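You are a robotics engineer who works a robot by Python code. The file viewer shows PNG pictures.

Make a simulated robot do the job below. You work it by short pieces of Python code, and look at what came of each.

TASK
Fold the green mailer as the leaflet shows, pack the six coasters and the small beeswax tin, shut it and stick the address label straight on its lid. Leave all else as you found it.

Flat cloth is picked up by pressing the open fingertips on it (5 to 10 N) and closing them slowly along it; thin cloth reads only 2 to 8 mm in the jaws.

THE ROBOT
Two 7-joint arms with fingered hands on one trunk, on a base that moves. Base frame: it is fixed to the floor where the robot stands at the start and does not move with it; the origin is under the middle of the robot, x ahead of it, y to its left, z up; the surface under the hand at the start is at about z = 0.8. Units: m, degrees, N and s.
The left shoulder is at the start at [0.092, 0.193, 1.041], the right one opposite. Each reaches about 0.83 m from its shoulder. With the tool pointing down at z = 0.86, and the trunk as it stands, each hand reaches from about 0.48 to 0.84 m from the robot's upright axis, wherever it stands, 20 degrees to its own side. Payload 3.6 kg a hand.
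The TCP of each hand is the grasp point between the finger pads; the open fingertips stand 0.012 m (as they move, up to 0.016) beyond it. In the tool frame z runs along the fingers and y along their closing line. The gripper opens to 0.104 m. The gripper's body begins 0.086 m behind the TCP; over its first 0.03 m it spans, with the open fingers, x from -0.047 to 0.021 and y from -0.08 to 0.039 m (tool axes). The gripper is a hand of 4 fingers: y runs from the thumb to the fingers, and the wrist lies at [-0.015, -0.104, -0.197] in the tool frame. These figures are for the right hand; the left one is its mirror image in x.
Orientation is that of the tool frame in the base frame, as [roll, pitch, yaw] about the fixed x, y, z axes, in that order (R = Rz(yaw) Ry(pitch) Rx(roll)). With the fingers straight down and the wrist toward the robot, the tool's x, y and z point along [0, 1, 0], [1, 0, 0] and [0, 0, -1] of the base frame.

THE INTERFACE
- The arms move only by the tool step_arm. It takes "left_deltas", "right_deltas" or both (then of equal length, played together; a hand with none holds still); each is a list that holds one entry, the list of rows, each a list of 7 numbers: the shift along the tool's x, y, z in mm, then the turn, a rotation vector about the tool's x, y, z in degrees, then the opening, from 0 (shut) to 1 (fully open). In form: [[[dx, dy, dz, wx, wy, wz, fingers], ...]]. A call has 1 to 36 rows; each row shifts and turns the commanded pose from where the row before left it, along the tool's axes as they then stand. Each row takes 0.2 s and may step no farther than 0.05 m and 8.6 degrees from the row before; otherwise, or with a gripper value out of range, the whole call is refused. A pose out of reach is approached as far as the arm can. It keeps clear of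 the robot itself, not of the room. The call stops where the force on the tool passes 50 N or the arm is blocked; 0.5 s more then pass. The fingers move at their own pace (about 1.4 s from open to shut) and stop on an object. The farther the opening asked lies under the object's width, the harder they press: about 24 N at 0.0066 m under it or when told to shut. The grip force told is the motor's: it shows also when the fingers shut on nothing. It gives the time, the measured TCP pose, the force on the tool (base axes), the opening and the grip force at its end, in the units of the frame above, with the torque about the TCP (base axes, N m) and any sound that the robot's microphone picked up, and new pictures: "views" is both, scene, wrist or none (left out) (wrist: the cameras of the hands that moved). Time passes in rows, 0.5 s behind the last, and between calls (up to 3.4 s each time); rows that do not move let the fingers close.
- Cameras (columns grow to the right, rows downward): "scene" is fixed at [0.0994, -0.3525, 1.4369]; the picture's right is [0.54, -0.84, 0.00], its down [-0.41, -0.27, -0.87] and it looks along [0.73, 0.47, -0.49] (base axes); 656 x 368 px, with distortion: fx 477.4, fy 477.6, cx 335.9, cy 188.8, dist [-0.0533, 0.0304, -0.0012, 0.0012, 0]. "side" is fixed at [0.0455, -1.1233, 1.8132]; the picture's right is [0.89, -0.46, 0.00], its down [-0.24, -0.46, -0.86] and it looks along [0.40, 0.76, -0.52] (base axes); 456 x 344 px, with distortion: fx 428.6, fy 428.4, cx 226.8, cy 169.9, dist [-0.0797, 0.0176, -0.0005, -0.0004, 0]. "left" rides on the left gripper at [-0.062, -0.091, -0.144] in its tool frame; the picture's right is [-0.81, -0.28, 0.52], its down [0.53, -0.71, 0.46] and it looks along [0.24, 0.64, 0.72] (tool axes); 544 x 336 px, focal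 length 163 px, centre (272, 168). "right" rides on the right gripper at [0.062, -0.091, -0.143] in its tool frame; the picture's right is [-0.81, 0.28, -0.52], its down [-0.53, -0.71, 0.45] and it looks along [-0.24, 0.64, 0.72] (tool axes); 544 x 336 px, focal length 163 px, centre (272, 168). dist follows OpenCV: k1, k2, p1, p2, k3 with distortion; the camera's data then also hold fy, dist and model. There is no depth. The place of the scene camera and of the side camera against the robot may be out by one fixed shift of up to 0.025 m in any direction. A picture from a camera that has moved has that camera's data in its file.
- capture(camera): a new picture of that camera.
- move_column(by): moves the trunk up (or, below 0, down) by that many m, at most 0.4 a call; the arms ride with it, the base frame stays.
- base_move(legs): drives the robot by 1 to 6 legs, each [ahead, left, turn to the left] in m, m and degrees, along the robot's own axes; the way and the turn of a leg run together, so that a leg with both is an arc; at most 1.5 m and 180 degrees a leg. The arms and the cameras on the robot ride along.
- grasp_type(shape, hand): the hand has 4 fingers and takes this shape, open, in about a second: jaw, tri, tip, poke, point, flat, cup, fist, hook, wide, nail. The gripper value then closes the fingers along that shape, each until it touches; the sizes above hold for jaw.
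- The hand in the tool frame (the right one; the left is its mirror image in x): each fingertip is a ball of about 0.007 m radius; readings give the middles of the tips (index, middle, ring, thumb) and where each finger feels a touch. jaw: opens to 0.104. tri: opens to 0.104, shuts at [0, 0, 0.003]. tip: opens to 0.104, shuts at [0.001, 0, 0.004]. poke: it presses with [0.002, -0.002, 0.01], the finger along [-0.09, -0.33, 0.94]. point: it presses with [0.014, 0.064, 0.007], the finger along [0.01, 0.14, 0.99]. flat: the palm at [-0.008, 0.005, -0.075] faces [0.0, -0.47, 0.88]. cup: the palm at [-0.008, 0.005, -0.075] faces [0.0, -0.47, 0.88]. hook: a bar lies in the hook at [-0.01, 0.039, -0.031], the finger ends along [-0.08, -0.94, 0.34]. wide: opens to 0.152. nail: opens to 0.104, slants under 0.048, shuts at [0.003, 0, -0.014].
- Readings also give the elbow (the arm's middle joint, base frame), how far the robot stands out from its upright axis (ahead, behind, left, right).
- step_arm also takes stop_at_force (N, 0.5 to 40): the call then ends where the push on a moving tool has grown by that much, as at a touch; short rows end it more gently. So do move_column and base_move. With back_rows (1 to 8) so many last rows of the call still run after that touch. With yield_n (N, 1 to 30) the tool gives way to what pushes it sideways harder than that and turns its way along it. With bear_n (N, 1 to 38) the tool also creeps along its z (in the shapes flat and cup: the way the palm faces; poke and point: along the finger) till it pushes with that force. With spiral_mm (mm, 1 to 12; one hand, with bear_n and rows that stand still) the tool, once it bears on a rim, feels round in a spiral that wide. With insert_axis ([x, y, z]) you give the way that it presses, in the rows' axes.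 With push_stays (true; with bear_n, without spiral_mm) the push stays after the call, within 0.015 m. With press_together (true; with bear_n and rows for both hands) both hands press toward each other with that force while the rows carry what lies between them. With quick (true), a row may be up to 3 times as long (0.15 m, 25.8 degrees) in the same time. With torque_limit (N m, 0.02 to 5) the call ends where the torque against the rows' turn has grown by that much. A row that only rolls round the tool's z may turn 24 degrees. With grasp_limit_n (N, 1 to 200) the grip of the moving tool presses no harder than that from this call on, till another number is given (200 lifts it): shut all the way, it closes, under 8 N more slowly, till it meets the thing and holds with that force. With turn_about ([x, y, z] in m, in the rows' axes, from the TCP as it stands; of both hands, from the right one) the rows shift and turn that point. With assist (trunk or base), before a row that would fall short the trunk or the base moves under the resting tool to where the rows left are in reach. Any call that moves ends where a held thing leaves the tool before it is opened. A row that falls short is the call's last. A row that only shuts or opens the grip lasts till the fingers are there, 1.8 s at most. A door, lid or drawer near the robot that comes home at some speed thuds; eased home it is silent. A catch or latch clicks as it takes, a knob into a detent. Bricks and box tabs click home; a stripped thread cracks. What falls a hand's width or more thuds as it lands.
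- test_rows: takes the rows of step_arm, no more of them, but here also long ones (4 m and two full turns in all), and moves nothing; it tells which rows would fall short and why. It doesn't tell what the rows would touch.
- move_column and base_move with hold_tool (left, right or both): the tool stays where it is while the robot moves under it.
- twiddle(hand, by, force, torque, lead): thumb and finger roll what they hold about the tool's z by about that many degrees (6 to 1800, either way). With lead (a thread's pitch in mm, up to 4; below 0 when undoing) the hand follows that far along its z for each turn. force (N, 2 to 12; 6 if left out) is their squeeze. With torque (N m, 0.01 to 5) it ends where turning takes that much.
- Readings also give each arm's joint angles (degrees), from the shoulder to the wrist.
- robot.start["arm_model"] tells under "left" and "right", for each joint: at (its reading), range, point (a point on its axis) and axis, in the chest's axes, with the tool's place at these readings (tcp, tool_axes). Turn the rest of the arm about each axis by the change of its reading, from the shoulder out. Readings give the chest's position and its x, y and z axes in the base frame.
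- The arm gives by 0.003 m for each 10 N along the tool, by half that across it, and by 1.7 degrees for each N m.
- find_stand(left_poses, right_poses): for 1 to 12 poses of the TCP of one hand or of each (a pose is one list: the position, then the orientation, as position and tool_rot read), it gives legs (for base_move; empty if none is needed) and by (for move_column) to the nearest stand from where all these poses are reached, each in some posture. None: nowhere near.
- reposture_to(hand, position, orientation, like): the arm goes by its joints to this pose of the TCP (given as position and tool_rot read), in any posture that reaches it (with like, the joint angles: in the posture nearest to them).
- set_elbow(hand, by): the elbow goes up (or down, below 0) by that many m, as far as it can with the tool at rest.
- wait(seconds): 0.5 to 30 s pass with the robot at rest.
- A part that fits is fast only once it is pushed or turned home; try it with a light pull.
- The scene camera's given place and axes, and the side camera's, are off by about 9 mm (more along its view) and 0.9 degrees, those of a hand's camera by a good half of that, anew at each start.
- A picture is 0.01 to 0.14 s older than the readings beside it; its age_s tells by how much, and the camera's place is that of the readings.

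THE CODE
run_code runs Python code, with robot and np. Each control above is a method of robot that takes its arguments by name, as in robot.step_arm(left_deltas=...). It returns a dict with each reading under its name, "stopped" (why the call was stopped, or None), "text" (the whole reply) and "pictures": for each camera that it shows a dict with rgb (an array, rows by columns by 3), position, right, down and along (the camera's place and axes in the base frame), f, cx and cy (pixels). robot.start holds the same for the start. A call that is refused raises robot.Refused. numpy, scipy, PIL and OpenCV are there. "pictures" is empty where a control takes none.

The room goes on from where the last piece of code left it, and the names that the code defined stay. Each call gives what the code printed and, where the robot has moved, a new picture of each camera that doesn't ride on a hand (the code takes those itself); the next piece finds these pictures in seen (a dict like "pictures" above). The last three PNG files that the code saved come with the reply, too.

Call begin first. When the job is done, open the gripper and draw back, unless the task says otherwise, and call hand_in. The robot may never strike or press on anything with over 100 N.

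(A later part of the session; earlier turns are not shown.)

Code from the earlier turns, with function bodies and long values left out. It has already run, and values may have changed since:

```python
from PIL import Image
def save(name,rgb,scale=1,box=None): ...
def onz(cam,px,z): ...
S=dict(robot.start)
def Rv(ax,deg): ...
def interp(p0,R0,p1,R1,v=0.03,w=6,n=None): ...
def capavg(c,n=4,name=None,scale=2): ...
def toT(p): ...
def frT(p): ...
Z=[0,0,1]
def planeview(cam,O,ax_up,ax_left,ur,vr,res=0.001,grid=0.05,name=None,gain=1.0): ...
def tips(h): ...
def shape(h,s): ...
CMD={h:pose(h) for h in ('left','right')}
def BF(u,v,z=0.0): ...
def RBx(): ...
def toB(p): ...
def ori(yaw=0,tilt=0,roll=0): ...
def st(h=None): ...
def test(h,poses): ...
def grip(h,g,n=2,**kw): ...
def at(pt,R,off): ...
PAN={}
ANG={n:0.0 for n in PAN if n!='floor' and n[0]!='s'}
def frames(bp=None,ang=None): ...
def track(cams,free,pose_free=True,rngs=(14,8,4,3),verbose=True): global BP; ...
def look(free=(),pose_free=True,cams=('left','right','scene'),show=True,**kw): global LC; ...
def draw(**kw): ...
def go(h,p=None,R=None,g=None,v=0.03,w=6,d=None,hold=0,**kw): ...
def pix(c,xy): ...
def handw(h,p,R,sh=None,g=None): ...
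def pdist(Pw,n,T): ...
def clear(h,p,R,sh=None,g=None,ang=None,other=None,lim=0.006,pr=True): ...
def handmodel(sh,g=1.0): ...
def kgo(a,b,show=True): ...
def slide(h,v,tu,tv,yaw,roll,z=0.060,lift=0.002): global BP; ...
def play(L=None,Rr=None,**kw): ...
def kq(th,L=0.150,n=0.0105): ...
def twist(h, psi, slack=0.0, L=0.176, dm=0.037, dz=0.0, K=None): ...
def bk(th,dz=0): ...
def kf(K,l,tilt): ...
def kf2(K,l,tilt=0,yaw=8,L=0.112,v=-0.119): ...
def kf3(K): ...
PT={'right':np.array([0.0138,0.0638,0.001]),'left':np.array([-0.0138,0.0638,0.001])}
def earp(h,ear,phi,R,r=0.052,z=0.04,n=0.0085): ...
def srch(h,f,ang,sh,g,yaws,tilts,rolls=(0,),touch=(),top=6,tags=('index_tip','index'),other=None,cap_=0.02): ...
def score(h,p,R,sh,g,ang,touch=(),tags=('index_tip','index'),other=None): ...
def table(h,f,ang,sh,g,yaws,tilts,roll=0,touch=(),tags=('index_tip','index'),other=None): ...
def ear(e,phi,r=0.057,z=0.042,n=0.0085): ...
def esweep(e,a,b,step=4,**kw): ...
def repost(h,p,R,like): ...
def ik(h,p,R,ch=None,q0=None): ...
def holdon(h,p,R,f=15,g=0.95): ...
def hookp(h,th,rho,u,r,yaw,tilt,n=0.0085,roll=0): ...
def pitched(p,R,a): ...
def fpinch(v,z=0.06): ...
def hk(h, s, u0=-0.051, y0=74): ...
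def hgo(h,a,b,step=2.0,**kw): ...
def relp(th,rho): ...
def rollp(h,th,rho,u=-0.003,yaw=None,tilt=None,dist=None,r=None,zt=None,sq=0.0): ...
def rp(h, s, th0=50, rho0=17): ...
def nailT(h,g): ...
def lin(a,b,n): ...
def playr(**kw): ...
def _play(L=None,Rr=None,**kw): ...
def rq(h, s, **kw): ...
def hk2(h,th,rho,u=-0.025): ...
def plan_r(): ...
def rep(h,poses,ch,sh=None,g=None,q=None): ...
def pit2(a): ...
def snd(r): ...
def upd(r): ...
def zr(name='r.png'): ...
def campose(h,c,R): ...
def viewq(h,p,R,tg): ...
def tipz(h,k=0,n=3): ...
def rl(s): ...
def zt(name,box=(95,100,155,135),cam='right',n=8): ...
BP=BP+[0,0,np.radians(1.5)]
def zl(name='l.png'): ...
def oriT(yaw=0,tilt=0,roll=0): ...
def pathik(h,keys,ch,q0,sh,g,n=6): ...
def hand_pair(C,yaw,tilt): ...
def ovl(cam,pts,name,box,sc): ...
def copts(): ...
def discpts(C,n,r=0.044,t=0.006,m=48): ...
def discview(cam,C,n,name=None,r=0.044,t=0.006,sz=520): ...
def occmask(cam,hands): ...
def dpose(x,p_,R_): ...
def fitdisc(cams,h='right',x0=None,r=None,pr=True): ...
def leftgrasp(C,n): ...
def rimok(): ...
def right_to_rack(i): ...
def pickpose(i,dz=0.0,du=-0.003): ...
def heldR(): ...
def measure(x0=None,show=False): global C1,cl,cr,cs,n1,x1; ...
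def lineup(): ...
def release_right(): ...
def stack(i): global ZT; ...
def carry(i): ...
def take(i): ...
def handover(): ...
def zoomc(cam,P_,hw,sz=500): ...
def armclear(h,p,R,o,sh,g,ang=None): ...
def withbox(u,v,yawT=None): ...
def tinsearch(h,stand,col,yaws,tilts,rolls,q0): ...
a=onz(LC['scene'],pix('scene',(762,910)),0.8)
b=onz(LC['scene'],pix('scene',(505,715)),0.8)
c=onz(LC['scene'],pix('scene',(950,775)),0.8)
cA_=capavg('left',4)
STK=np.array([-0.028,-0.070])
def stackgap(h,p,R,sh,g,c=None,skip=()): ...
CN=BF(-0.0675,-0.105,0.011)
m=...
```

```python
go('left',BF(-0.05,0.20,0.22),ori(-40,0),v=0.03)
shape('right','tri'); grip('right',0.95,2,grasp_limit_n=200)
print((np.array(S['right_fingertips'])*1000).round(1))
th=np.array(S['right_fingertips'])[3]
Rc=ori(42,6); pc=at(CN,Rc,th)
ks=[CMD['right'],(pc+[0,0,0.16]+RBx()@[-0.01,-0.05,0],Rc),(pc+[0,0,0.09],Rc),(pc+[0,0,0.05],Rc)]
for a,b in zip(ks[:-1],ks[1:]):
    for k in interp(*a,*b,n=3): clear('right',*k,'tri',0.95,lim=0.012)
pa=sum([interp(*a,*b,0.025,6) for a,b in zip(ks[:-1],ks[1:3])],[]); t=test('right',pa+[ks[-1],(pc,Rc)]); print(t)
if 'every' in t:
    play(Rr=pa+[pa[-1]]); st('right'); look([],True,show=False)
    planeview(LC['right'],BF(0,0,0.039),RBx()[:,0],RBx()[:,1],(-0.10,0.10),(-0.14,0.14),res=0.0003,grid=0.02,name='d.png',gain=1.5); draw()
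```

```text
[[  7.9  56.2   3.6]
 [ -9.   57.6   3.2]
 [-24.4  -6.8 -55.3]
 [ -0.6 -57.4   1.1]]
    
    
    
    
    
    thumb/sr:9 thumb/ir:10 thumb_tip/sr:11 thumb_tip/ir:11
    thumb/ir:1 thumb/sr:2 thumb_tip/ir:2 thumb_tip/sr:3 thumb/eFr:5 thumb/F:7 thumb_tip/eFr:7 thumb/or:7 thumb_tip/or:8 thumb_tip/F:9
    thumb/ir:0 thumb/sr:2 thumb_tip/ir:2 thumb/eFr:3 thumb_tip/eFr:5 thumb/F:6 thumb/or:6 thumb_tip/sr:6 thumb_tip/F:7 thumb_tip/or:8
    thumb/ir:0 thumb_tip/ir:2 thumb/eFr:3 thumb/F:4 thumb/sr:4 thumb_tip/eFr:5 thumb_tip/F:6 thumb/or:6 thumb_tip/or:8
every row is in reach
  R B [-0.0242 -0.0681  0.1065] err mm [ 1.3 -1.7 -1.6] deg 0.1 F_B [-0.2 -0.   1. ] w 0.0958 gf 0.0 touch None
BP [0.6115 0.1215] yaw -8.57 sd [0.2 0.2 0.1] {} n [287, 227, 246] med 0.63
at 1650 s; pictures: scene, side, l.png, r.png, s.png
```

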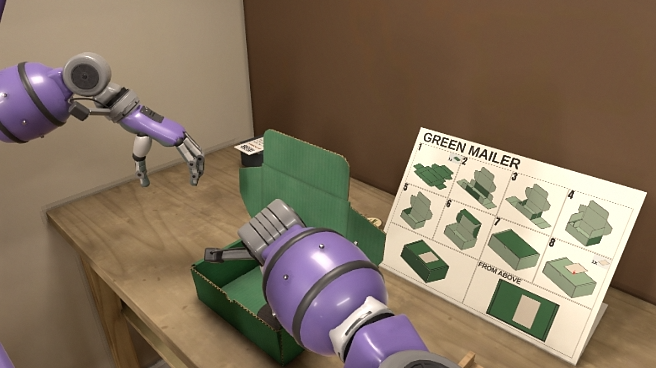

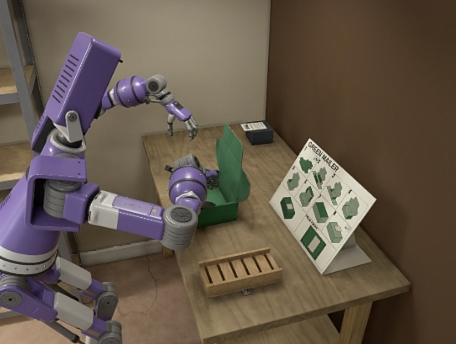

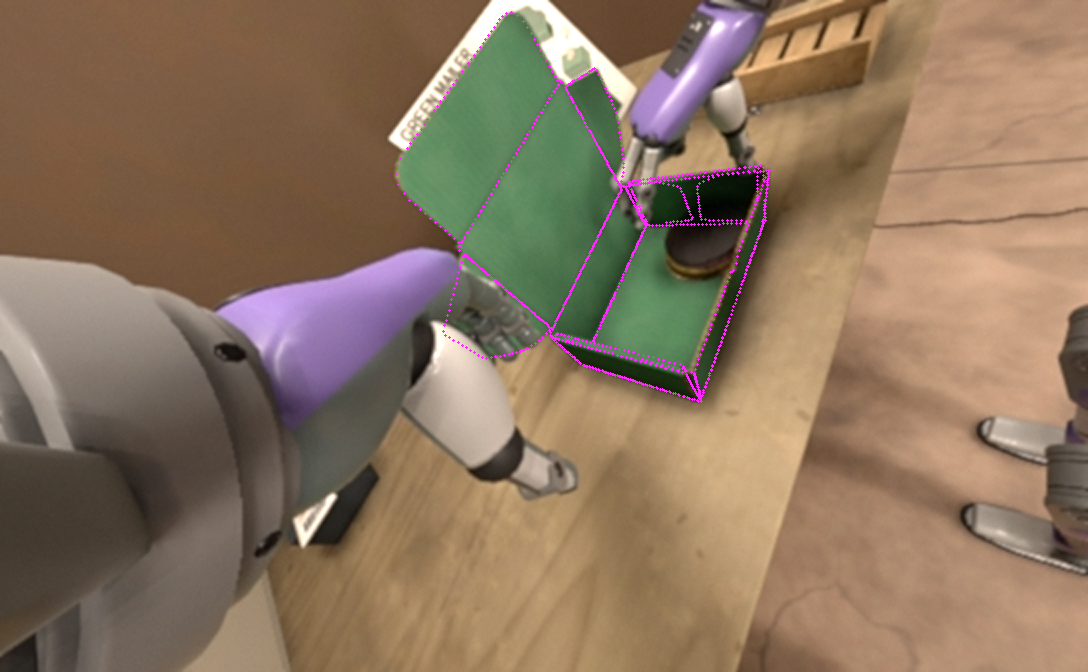

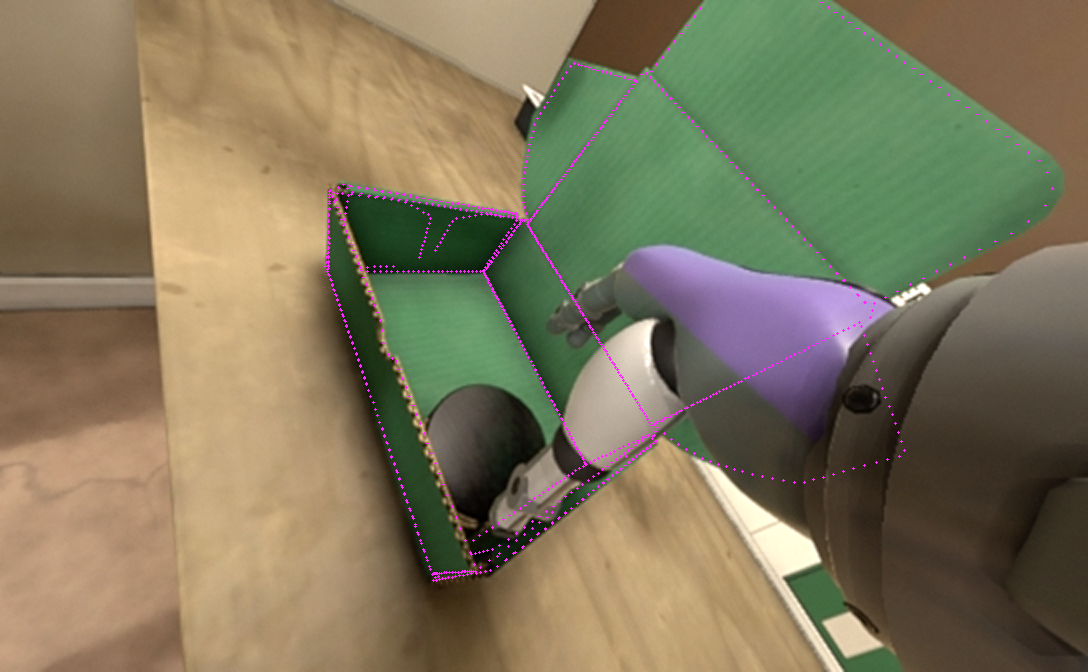

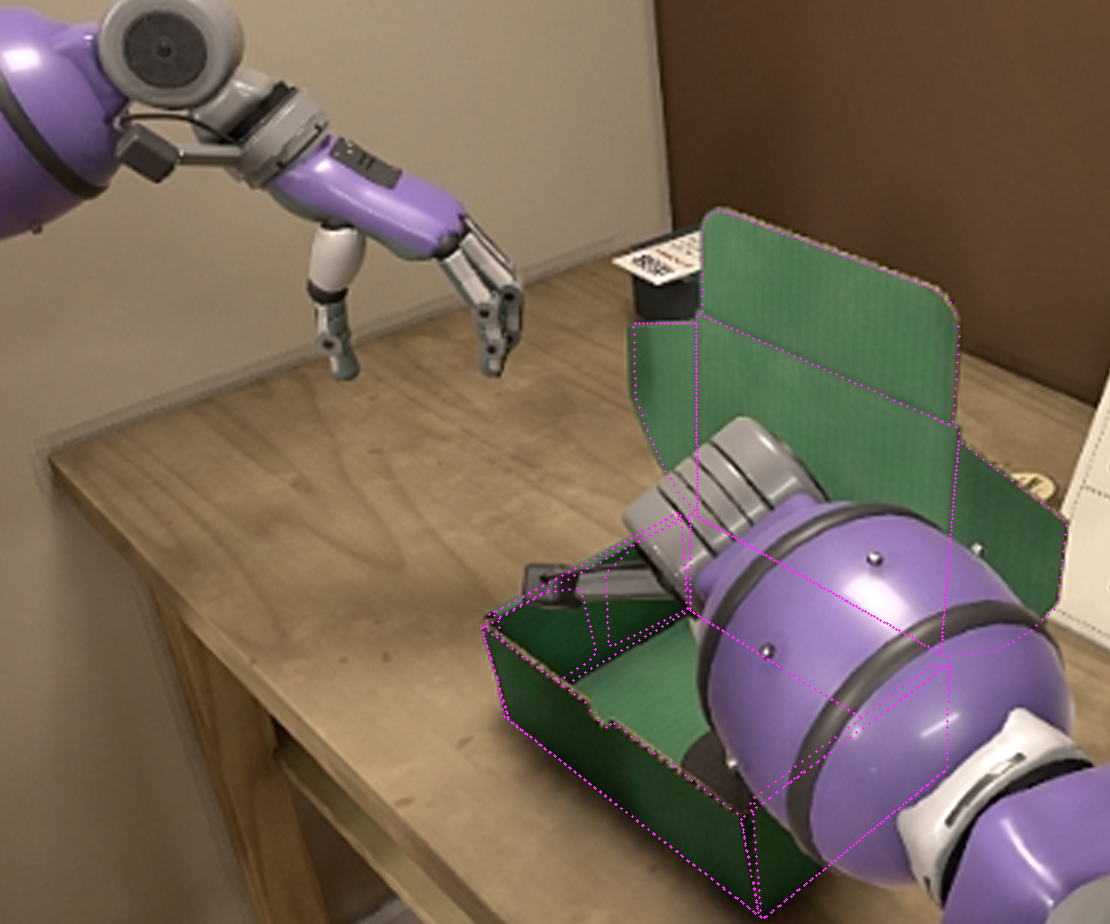

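```python
CN=BF(-0.0675,-0.1055,0.011); Rc=ori(42,6); pc=at(CN,Rc,th)
r=go('right',pc+[0,0,0.085]+RBx()@[0.002,0.005,0],Rc,v=0.01)
r=go('right',pc+[0,0,0.048]+RBx()@[0.001,0.003,0],v=0.005,stop_at_force=3); st('right')
if not r['stopped']:
    r=go('right',pc+[0,0,0.040],v=0.003,hold=1,stop_at_force=3); st('right')
    r=go('right',pc+[0,0,0.002],v=0.003,hold=2,stop_at_force=3); st('right')
print(toB(tips('right')).round(4)); look(None)
```

```text
R B [-0.0237 -0.0648  0.0661] err mm [ 0.8 -0.8  0. ] deg 0.2 F_B [ 1.  -0.4 -0.3] w 0.0958 gf 0.1 touch None
  R B [-0.0252 -0.067   0.0584] err mm [ 0.3 -0.1  0.3] deg 0.2 F_B [ 0.3 -0.2 -0.3] w 0.0958 gf 0.1 touch [None, None, None, [-0.0063, -0.0637, -0.0004]]
   TXT ["stopped in row 11 (right hand): the force on the tool changed by as much as was asked; the commanded pose now lies on the row's line, as far along as the tool got"]
  STOPPED: stopped in row 11 (right hand): the force on the tool changed by as much as was asked; the commanded pose now lies on the row's line, as far
  R B [-0.0237 -0.0677  0.0323] err mm [1.7 0.2 0.3] deg 0.3 F_B [1.6 0.6 0.8] w 0.0972 gf 0.1 touch [[0.0083, 0.0478, -0.0076], None, None, [-0.0031, -0.0676, 0.0036]]
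[[ 0.0125 -0.0226  0.0354]
 [ 0.0251 -0.0359  0.0354]
 [-0.0169 -0.0944  0.0865]
 [-0.0669 -0.1084  0.0249]]
at 1656 s; pictures: scene, side, l.png, r.png, s.png
```

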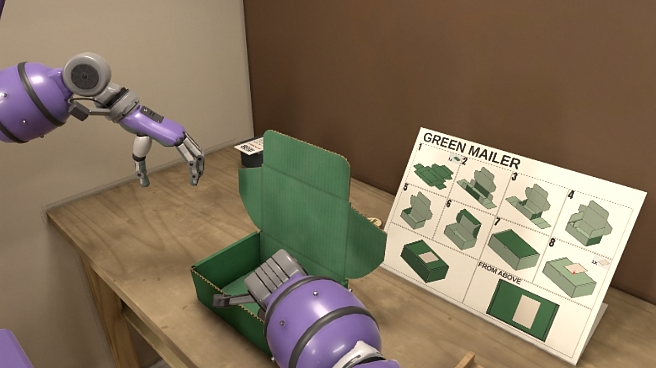

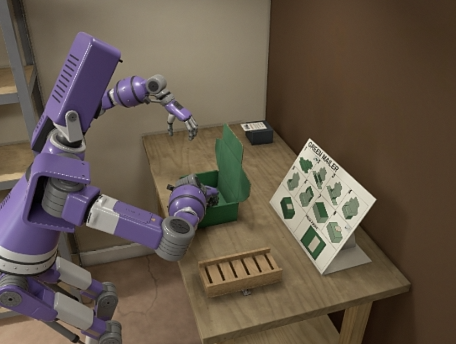

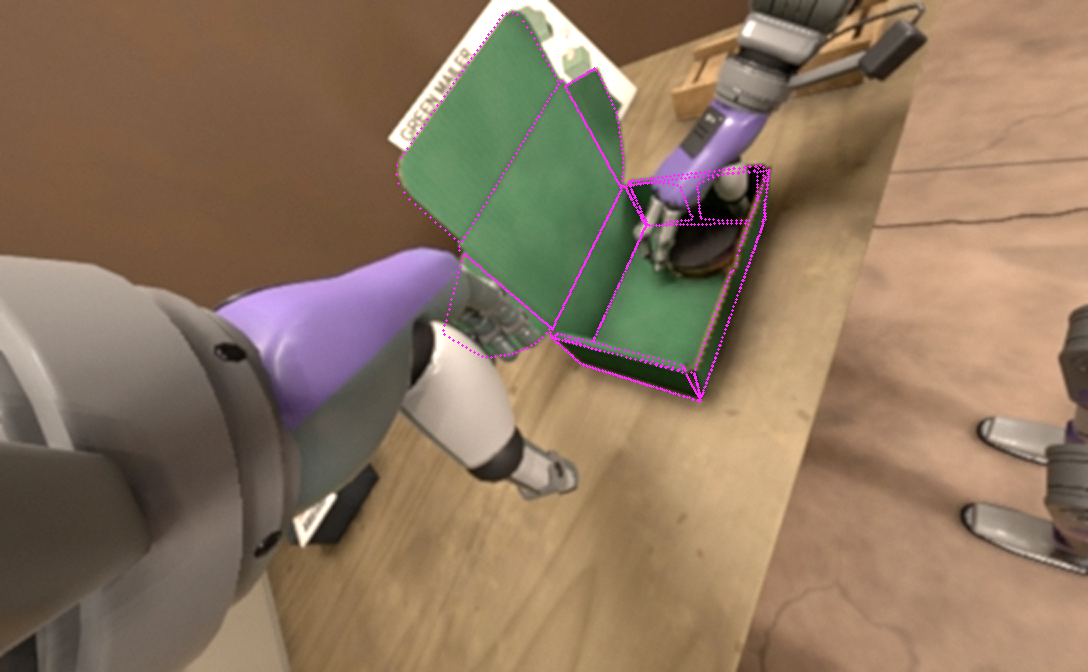

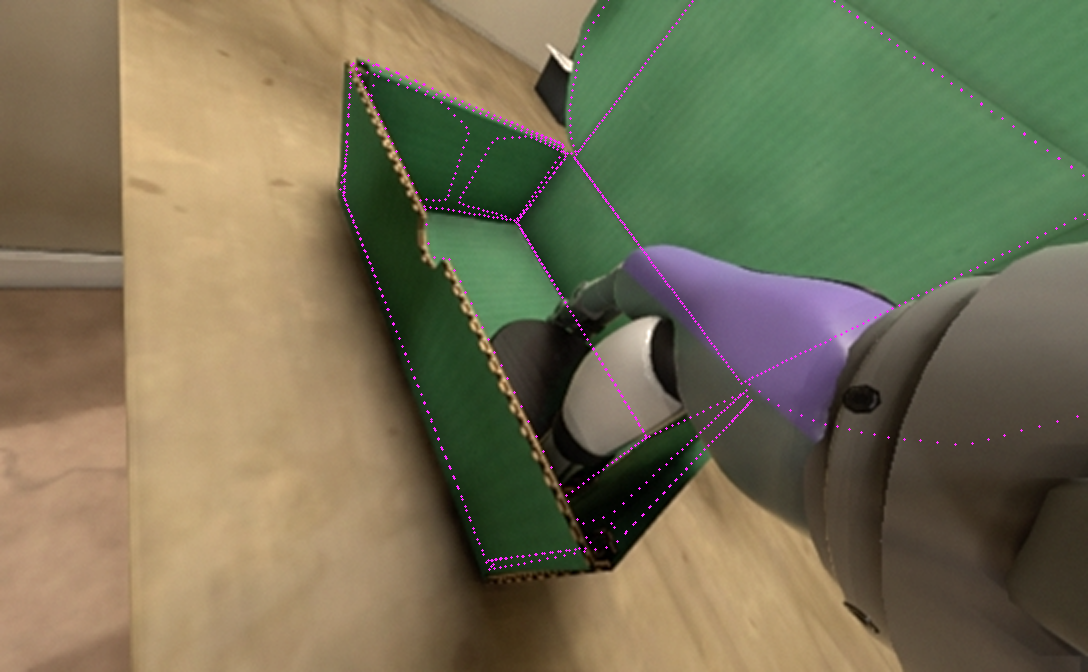

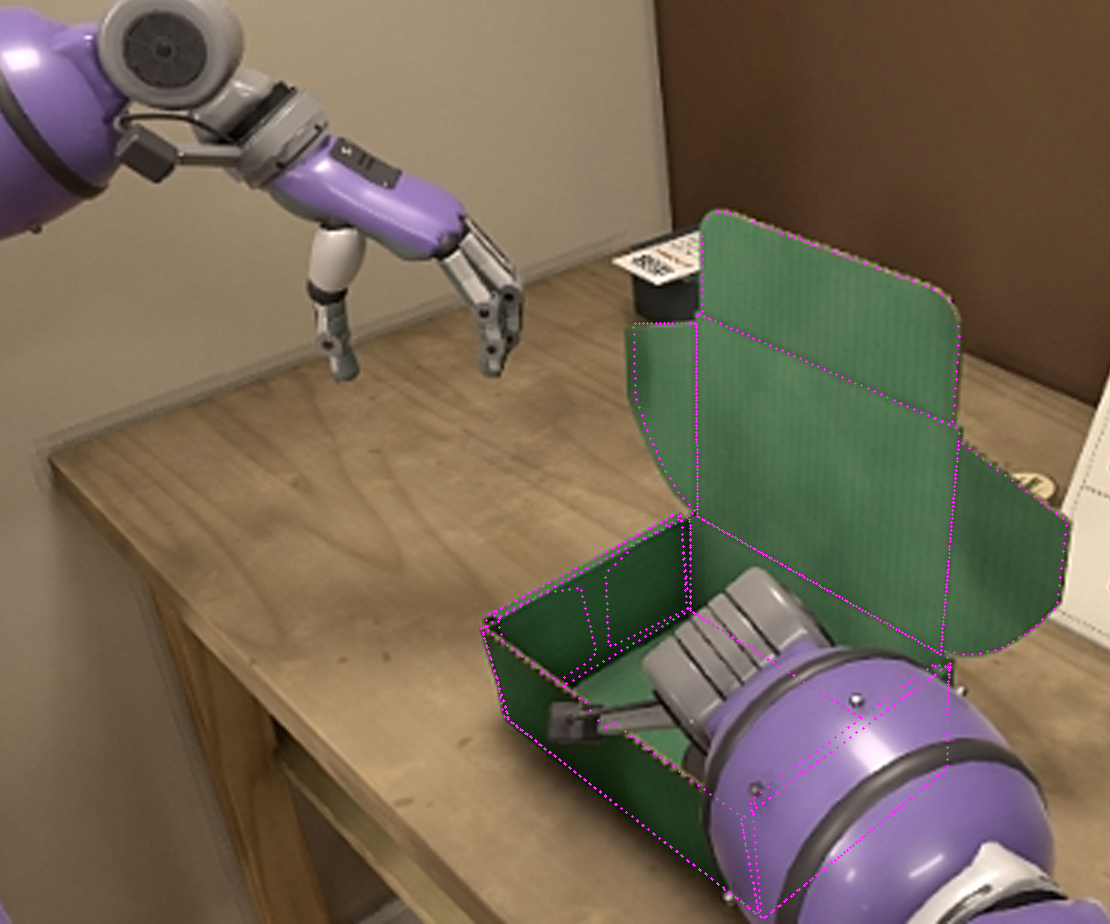

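```python
dg=Rc[:,1]*[1,1,0]; dg/=np.linalg.norm(dg)
go('right',d=dg*0.004,g=1.0,v=0.002,hold=3); st('right')
r=go('right',d=dg*0.002+[0,0,-0.0125],v=0.002,hold=2,stop_at_force=4); st('right')
print(toB(tips('right')).round(4)); cl=capavg('left',4); a,_=zoomc(cl,BF(-0.02,-0.06,0.03),40,800); Image.fromarray(np.clip(a*1.5,0,255).astype(np.uint8)).save('d.png')
```

```text
R B [-0.0222 -0.0644  0.0328] err mm [0.2 0.8 0.8] deg 0.2 F_B [ 0.3  0.2 -0.2] w 0.0991 gf 0.1 touch [[0.0073, 0.0449, -0.0066], None, None, [0.0028, -0.0673, 0.0005]]
   TXT ["stopped in row 8 (right hand): the force on the tool changed by as much as was asked; the commanded pose now lies on the row's line, as far along as the tool got"]
  STOPPED: stopped in row 8 (right hand): the force on the tool changed by as much as was asked; the commanded pose now lies on the row's line, as far 
  R B [-0.0213 -0.064   0.0236] err mm [-0.9 -0.4  0.2] deg 0.1 F_B [0.7 0.4 1.5] w 0.0985 gf 0.0 touch [[0.0088, 0.047, -0.0156], None, None, [0.0015, -0.0426, -0.0197]]
[[ 0.0157 -0.0189  0.0274]
 [ 0.0286 -0.0309  0.0255]
 [-0.0143 -0.0905  0.0779]
 [-0.0682 -0.1074  0.0189]]
at 1660 s; pictures: scene, side, d.png
```

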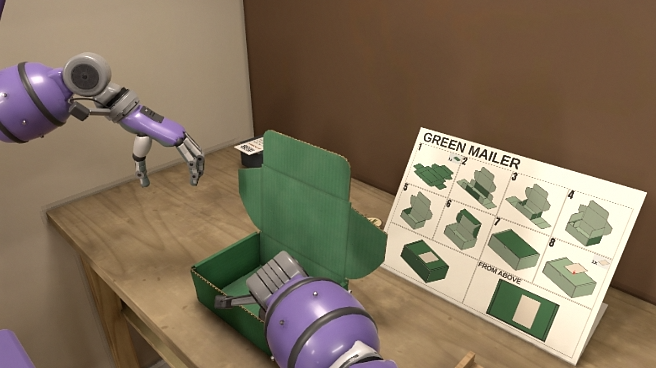

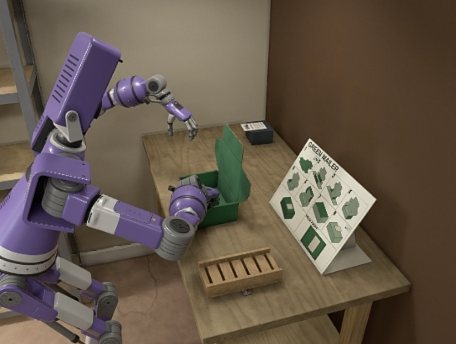

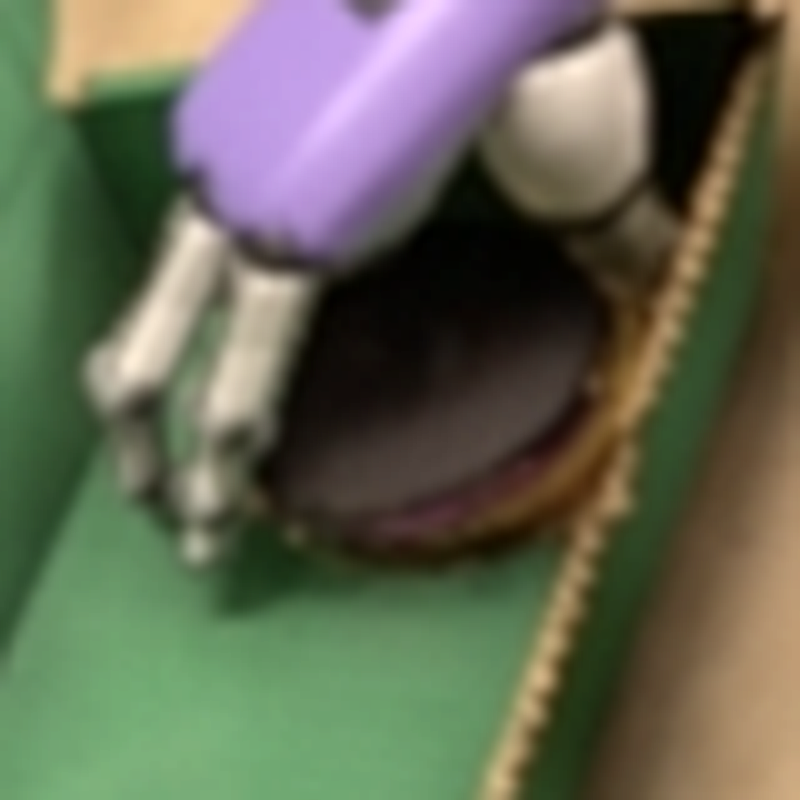

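```python
p0,R0=CMD['right']; tb=np.array(S['right_fingertips'])[3]; piv=p0+R0@tb
R1=ori(42,13); p1=piv-R1@tb+dg*0.001
r=go('right',p1,R1,w=1,v=0.002,hold=2,stop_at_force=4); st('right'); print(toB(tips('right')).round(4))
dz=toB(tips('right')[3])[2]-0.0105
r=go('right',d=[0,0,-dz],v=0.0015,hold=2,stop_at_force=4); st('right')
print(toB(tips('right')).round(4)); cl=capavg('left',4); a,_=zoomc(cl,BF(-0.02,-0.06,0.03),40,800); Image.fromarray(np.clip(a*1.5,0,255).astype(np.uint8)).save('d.png')
```

```text
R B [-0.0213 -0.0651  0.0316] err mm [-0.9 -1.4  0.5] deg 0.2 F_B [-0.3  0.2  0. ] w 0.0991 gf 0.0 touch [[0.0071, 0.0441, -0.0029], None, None, [0.0023, -0.0415, -0.0223]]
[[ 0.0107 -0.0249  0.0387]
 [ 0.0281 -0.0324  0.0406]
 [-0.0189 -0.0959  0.084 ]
 [-0.068  -0.1092  0.0189]]
  R B [-0.0219 -0.064   0.024 ] err mm [-1.5 -0.3  1.3] deg 0.4 F_B [-0.1 -0.6  1.5] w 0.1018 gf 0.1 touch [[0.0076, 0.0475, -0.0109], None, None, [0.0021, -0.0426, -0.0181]]
[[ 0.0155 -0.0177  0.0354]
 [ 0.0274 -0.0312  0.0329]
 [-0.0196 -0.0947  0.0765]
 [-0.0691 -0.1072  0.0115]]
at 1664 s; pictures: scene, side, d.png
```

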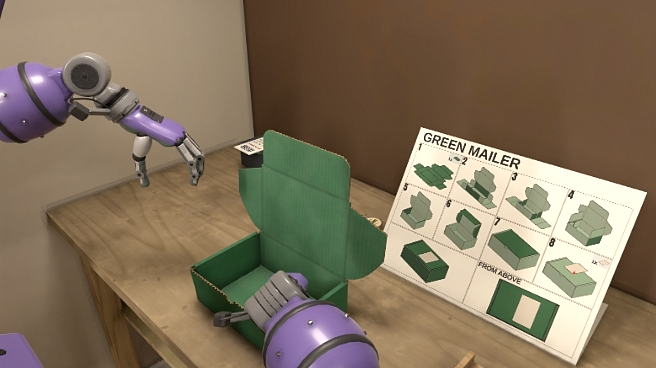

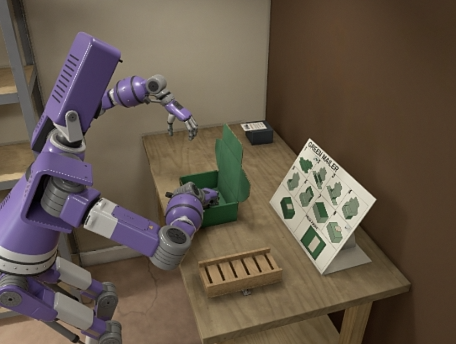

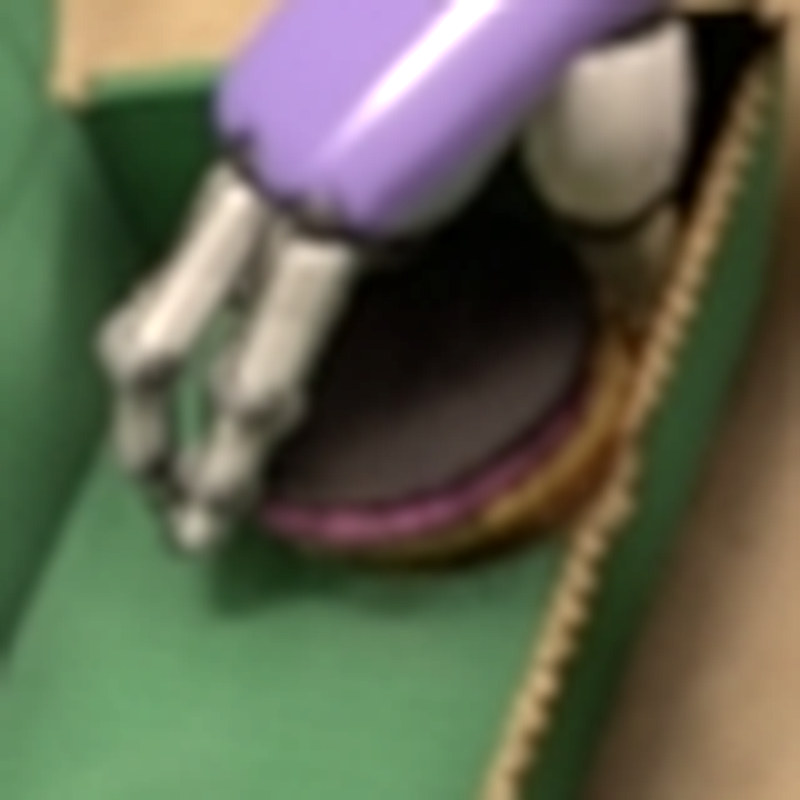

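```python
go('right',d=[0,0,0.0007],hold=1)
r=go('right',d=dg*0.025,v=0.002,hold=2,stop_at_force=5); st('right')
print(toB(tips('right')).round(4)); cl=capavg('left',4); a,_=zoomc(cl,BF(-0.01,-0.05,0.03),40,800); Image.fromarray(np.clip(a*1.5,0,255).astype(np.uint8)).save('d.png'); look([],True,show=False); capavg('right',3,'r.png')
```

```text
R B [-0.0022 -0.0478  0.0243] err mm [-0.4 -0.8  0.9] deg 0.4 F_B [-0.7 -0.5  1. ] w 0.1002 gf 0.1 touch [None, None, None, [-0.0015, -0.0593, 0.001]]
[[ 0.0343 -0.0023  0.0343]
 [ 0.0471 -0.0149  0.0332]
 [ 0.0002 -0.0785  0.0768]
 [-0.0493 -0.0913  0.0104]]
BP [0.6092 0.1189] yaw -7.95 sd [0.2 0.2 0.1] {} n [246, 207, 310] med 0.63
at 1668 s; pictures: scene, side, d.png, r.png
```

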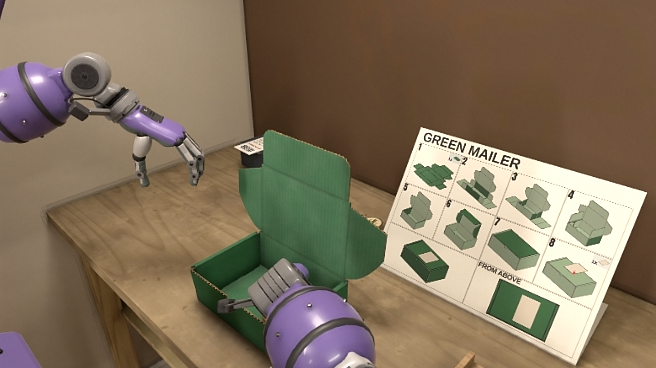

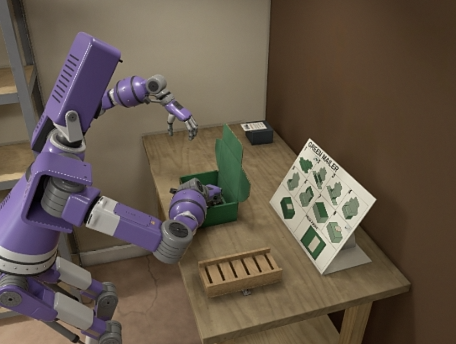

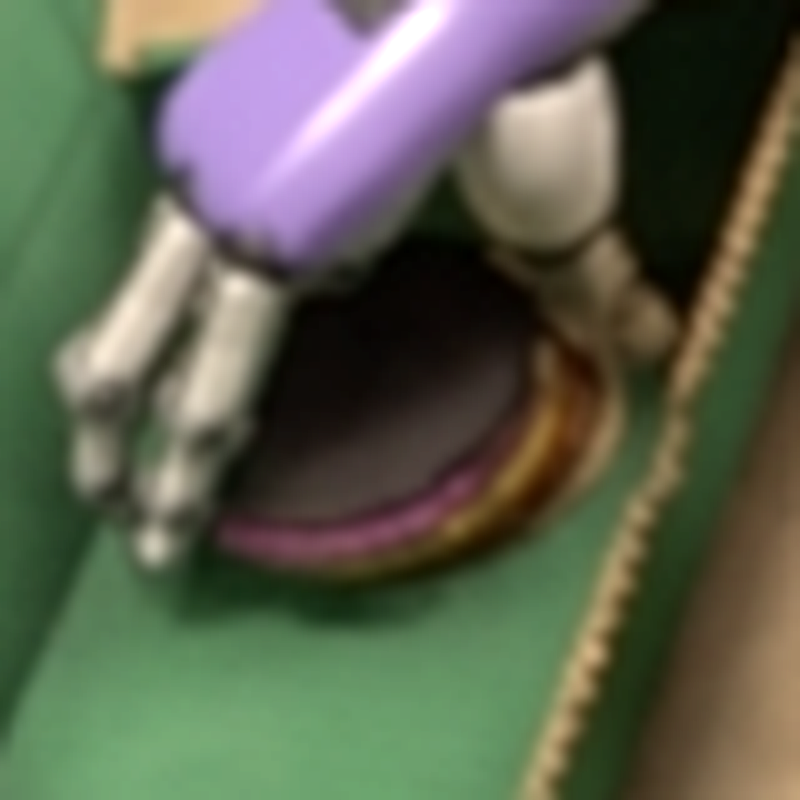

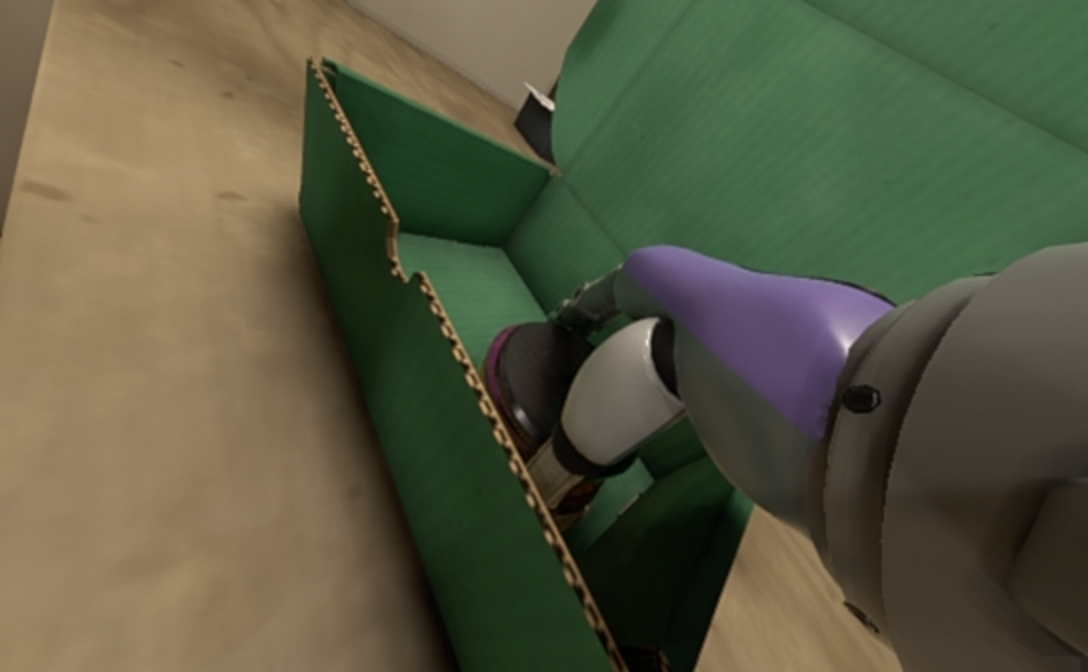

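```python
p0,R0=CMD['right']; cc=BF(-0.003,-0.049,0.02); Rz=Rv(Z,20)
p1=cc+Rz@(p0-cc); R1=Rz@R0; d2=Rz@dg
clear('right',p1+d2*0.024,R1,'tri',1.0,lim=0.012)
r=go('right',p1,R1,w=2,v=0.002,stop_at_force=5); st('right')
r=go('right',d=d2*0.022,v=0.002,hold=1,stop_at_force=5); st('right')
r=go('right',d=-d2*0.001+[0,0,0.012],v=0.003); st('right')
r=go('right',d=-d2*0.002+[0,0,0.03],v=0.005); st('right')
go('right',d=[0,0,0.08]+RBx()@[-0.02,-0.02,0],v=0.02); go('right',BF(-0.04,-0.2,0.2),ori(30,0),v=0.03)
go('left',BF(-0.02,-0.0,0.17),ori(-70,0),v=0.025,hold=2); look([],True,show=False); cA_=capavg('left',4)
planeview(cA_,BF(0,0,0.039),RBx()[:,0],RBx()[:,1],(-0.10,0.10),(-0.14,0.14),res=0.0003,grid=0.02,name='d.png',gain=1.5)
save('l.png',cA_['rgb'],2)
```

```text
thumb/floor:-3 thumb_tip/floor:-2 thumb/table:0 thumb_tip/table:1
  R B [-0.0029 -0.0435  0.0252] err mm [-0.7 -0.1  1.8] deg 0.1 F_B [ 0.2 -0.7  0.8] w 0.1022 gf 0.0 touch [None, None, None, [-0.0009, -0.0597, 0.0057]]
  R B [ 0.0072 -0.0251  0.0258] err mm [-1.2 -1.   2.4] deg 0.1 F_B [-0.5 -1.9  3.1] w 0.0939 gf 0.0 touch [None, None, None, [0.0035, -0.0597, 0.0069]]
  R B [ 0.0077 -0.0258  0.0364] err mm [-0.2 -0.8  1. ] deg 0.2 F_B [-1.1 -1.  -0.1] w 0.1017 gf 0.1 touch None
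  R B [ 0.0069 -0.0267  0.0671] err mm [-0.   0.1  1.7] deg 0.2 F_B [ 0.7  0.4 -1. ] w 0.1006 gf 0.1 touch None
BP [0.6093 0.1193] yaw -8.52 sd [0.2 0.2 0.1] {} n [111, 274, 263] med 0.56
at 1682 s; pictures: scene, side, d.png, l.png
```

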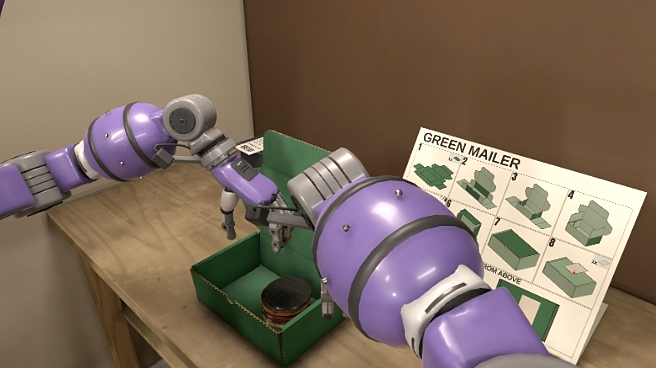

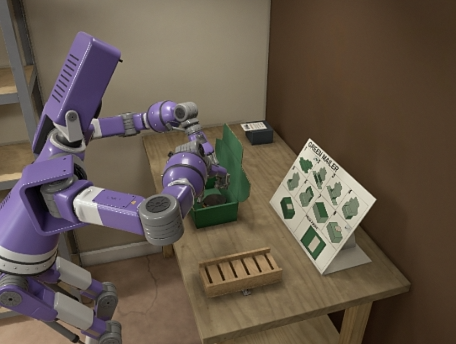

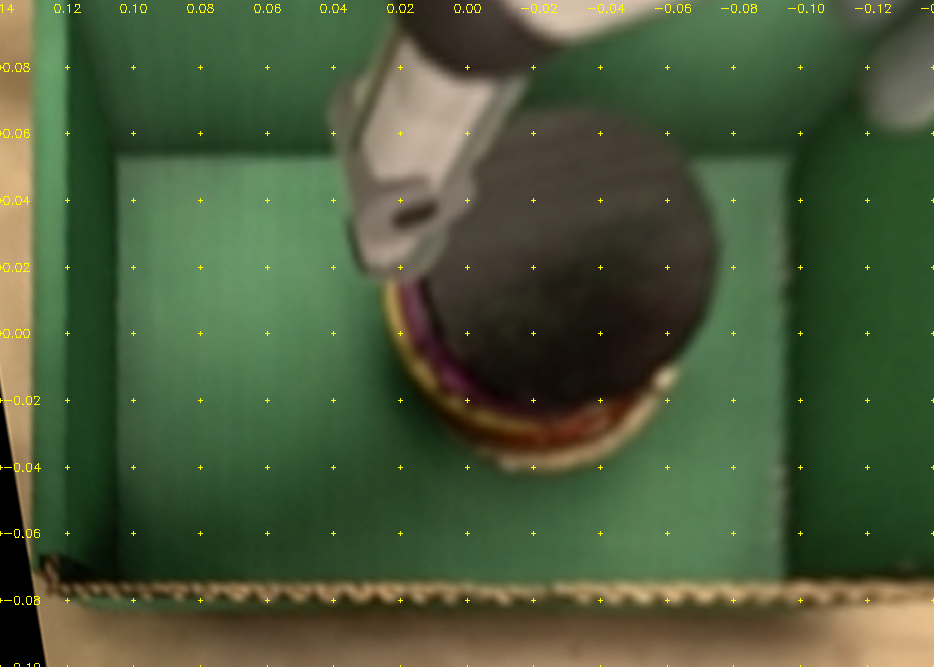

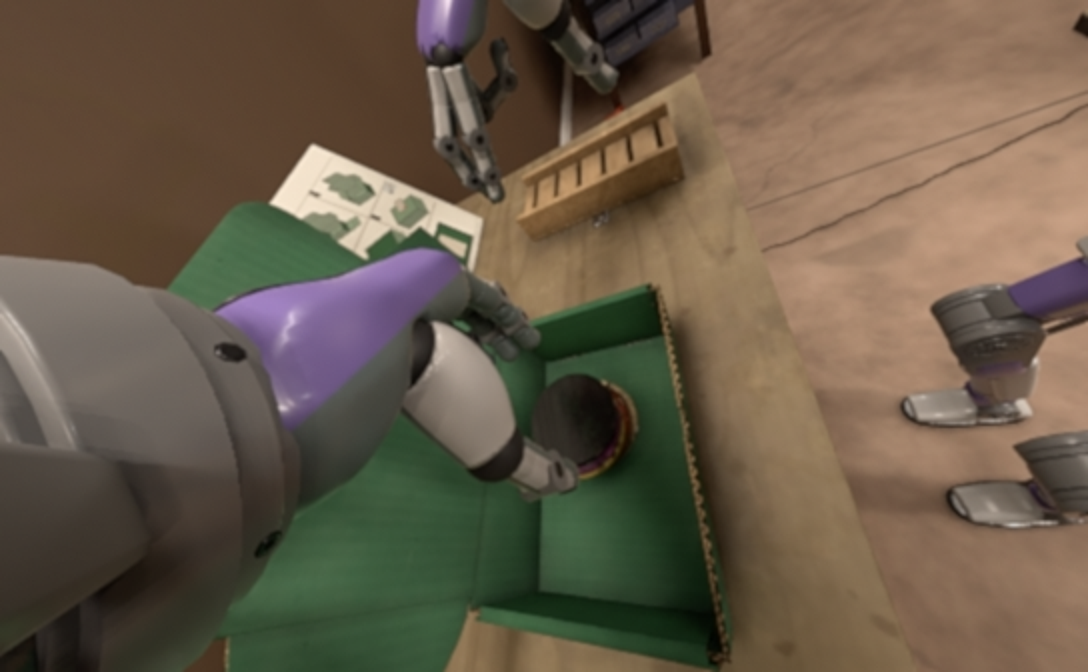

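```python
STK=np.array([0.016,-0.030]); BP0=np.array(BP).copy(); print(toT([BP[0],BP[1],0]))
for bv in(0.223,0.15):
    withbox(0.579,bv)
    for stand in[(0.13,0.32,-20),(0.14,0.42,-30),(0.15,0.38,-20)]:
        for col in(1.08,1.0):
            print(bv,stand,col,tinsearch('left',stand,col,(-15,-30,-45,-60),(0,5),(-20,-10,0),[110,40,-80,70,60,-50,-10])[:2])
BP[:]=BP0
# knee position from two left-camera views
for k,xy in((cA_,(932,305)),): print(toT(onz(k,(xy[0]/2,xy[1]/2),0.42)),toT(onz(k,(903/2,408/2),0.02)),toT(onz(k,(948/2,500/2),0.02)))
print(S['robot x, y, heading'])
```

```text
[0.5793 0.2233 0.    ]
0.223 (0.13, 0.32, -20) 1.08 []
0.223 (0.13, 0.32, -20) 1.0 [(-0.022, 'dl', -15, 5, -20, [126, 15, -81, 35, 89, -47, 18]), (-0.037, 'dl', -15, 5, -10, [127, 12, -80, 37, 75, -51, 24])]
0.223 (0.14, 0.42, -30) 1.08 [(-0.002, 'dl', -15, 5, -20, [114, 17, -83, 36, 80, -38, 30]), (-0.022, 'dl', -15, 5, -10, [115, 14, -83, 35, 67, -44, 35])]
0.223 (0.14, 0.42, -30) 1.0 [(0.013, 'dl', -15, 5, -20, [124, 22, -79, 47, 74, -48, 37]), (0.006, 'dl', -15, 0, -20, [126, 17, -79, 36, 82, -52, 29])]
0.223 (0.15, 0.38, -20) 1.08 []
0.223 (0.15, 0.38, -20) 1.0 [(-0.003, 'dl', -15, 5, -20, [125, 10, -79, 38, 80, -47, 28]), (-0.025, 'dl', -15, 5, -10, [127, 7, -80, 37, 70, -52, 32])]
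0.15 (0.13, 0.32, -20) 1.08 []
0.15 (0.13, 0.32, -20) 1.0 [(0.041, 'dl', -15, 5, -20, [126, 15, -81, 35, 89, -47, 18]), (0.018, 'dl', -15, 5, -10, [127, 12, -80, 37, 75, -51, 24])]
0.15 (0.14, 0.42, -30) 1.08 [(0.057, 'dl', -15, 5, -20, [114, 17, -83, 36, 80, -38, 30]), (0.032, 'dl', -15, 5, -10, [115, 14, -83, 35, 67, -44, 35])]
0.15 (0.14, 0.42, -30) 1.0 [(0.068, 'dl', -15, 5, -20, [124, 22, -79, 47, 74, -48, 37]), (0.063, 'dl', -15, 0, -20, [126, 17, -79, 36, 82, -52, 29])]
0.15 (0.15, 0.38, -20) 1.08 []
0.15 (0.15, 0.38, -20) 1.0 [(0.056, 'dl', -15, 5, -20, [125, 10, -79, 38, 80, -47, 28]), (0.03, 'dl', -15, 5, -10, [127, 7, -80, 37, 70, -52, 32])]
[ 0.1562 -0.0593  0.42  ] [ 0.1288 -0.0019  0.02  ] [0.1318 0.1964 0.02  ]
[0.0516, 0.0914, -10.4]
at 1682 s; pictures: none, as the robot has not moved
```

```python
go('right',frT([0.46,-0.30,1.03]),oriT(-15,10),v=0.03,g=0.4)
grip('left',1.0,3); ft=np.array(S['left_fingertips']); print(ft)
Rq=ori(-3,0,-12)   # roll so that the hand leans away from the wall
def pushpose(vv,z): return BF(-0.012,vv,z),Rq
for ro in(-20,-12,0,12,20):
    R=ori(-3,0,ro); print(ro,end=' '); clear('left',BF(-0.012,0.1217+0.012,0.035),R,'jaw',1.0,lim=0.012)
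```

```text
[[-0.0066  0.0583  0.003 ]
 [ 0.0111  0.0592  0.0043]
 [ 0.0276  0.0604  0.0005]
 [ 0.0002 -0.0591  0.0016]]
-20     index/ol:-6 index_tip/ol:-5 index/eKl:-3 index_tip/eKl:-2 index/il:1 index_tip/il:2 thumb/ol:6 thumb_tip/ol:7 thumb/eFl:9 middle/ol:10 thumb_tip/eFl:11 middle_tip/ol:11 thumb/F:12 index/sl:12
-12     index/ol:-6 index_tip/ol:-5 index/eKl:-2 index_tip/eKl:-1 index/il:1 index_tip/il:2 thumb/ol:6 index/sl:6 thumb_tip/ol:8 thumb/eFl:9 thumb_tip/eFl:11 middle/ol:11 thumb/F:12 middle_tip/ol:12
0     index/ol:-5 index_tip/ol:-4 index/sl:-4 index/eKl:-2 index_tip/eKl:-1 index/il:1 thenar/ol:2 index_tip/il:2 thenar/sl:3 thenar/eFl:6 thumb/ol:6 thumb/sl:7 thumb_tip/ol:8 thenar/il:8 thumb/eFl:9 thumb_tip/eFl:11 middle/ol:12
12     index/eKl:-8 thenar/ol:-8 index/ol:-8 index/sl:-8 index/il:-8 thenar/sl:-7 thenar/eFl:-4 thumb/ol:-4 index_tip/ol:-3 thumb/sl:-3 thenar/il:-3 thumb/eFl:-1 index_tip/eKl:0 middle/ol:2 thumb/il:2 middle/sl:3 index_tip/il:3 middle/eKl:6 middle/il:8 thumb_tip/ol:9 thumb_tip/eFl:12
20     thenar/ol:-12 thenar/eFl:-11 thenar/sl:-11 thenar/il:-9 index/eKl:-8 thumb/ol:-8 index/ol:-8 index/il:-8 thumb/eFl:-7 thumb/sl:-6 middle/ol:-5 middle/sl:-4 thumb/il:-4 index_tip/ol:-3 middle/eKl:-1 index/sl:-1 index_tip/eKl:1 middle/il:1 index_tip/il:4 thumb_tip/ol:9 thumb/F:11 thumb_tip/eFl:12
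at 1690 s; pictures: scene, side
```

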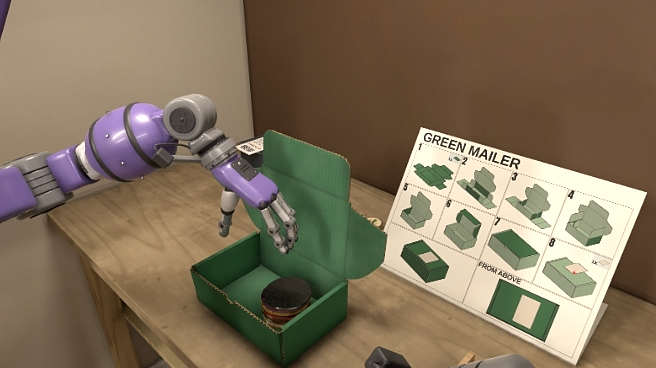

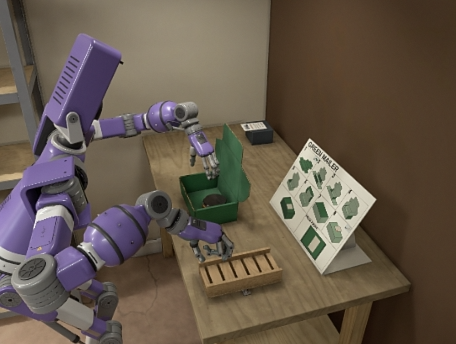

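```python
Rq=ori(3,0,-15)
for vv,z in((0.150,0.17),(0.150,0.10),(0.150,0.035),(0.130,0.035)): clear('left',BF(-0.008,vv,z),Rq,'jaw',1.0,lim=0.015)
ks=[CMD['left'],(BF(-0.04,0.14,0.19),Rq),(BF(-0.012,0.150,0.11),Rq),(BF(-0.008,0.150,0.035),Rq)]
for a,b in zip(ks[:-1],ks[1:]):
    for k in interp(*a,*b,n=3): clear('left',*k,'jaw',1.0,lim=0.01)
pa=sum([interp(*a,*b,0.022,6) for a,b in zip(ks[:-1],ks[1:])],[]); print(test('left',pa+interp(*ks[-1],BF(-0.008,0.045,0.035),Rq)))
play(L=pa); st('left')
r=go('left',BF(-0.008,0.130-0.085,0.035),v=0.004,hold=1,stop_at_force=6); st('left')
go('left',d=RBx()@[0,0.025,0.0],v=0.01); go('left',d=RBx()@[-0.03,0.02,0.16],v=0.025)
p=BF(0,-0.085); BP[0],BP[1]=p[0],p[1]
look([],True); print(toT([BP[0],BP[1],0]))
```

```text
thumb/ol:-4 index/ol:-3 thumb_tip/ol:-2 index_tip/ol:-2 thumb/eFl:-1 index/eKl:0 thumb_tip/eFl:1 index_tip/eKl:1 thumb/il:2 index/il:3 thumb_tip/il:4 index_tip/il:4 thumb/F:6 thenar/ol:6 thumb_tip/F:7 thenar/sl:8 thenar/eFl:10 index/sl:10 thumb/sl:11 middle/ol:13 thenar/il:13 middle_tip/ol:14
    
    
    
    
    
    
    
    
    
every row is in reach
  L B [-0.0078  0.15    0.0347] err mm [ 0.2 -0.  -0.3] deg 0.2 F_B [-0.4  0.2  0.5] w 0.0989 gf 0.0 touch None
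  L B [-0.0077  0.0426  0.0347] err mm [ 0.3 -2.4 -0.3] deg 0.2 F_B [0.8 0.5 0.1] w 0.0961 gf 0.0 touch [[-0.013, 0.0617, 0.003], None, None, None]
BP [0.5975 0.032 ] yaw -7.14 sd [0.2 0.2 0.1] {} n [234, 72, 277] med 0.53
[0.5829 0.1353 0.    ]
at 1704 s; pictures: scene, side, l.png, r.png, s.png
```

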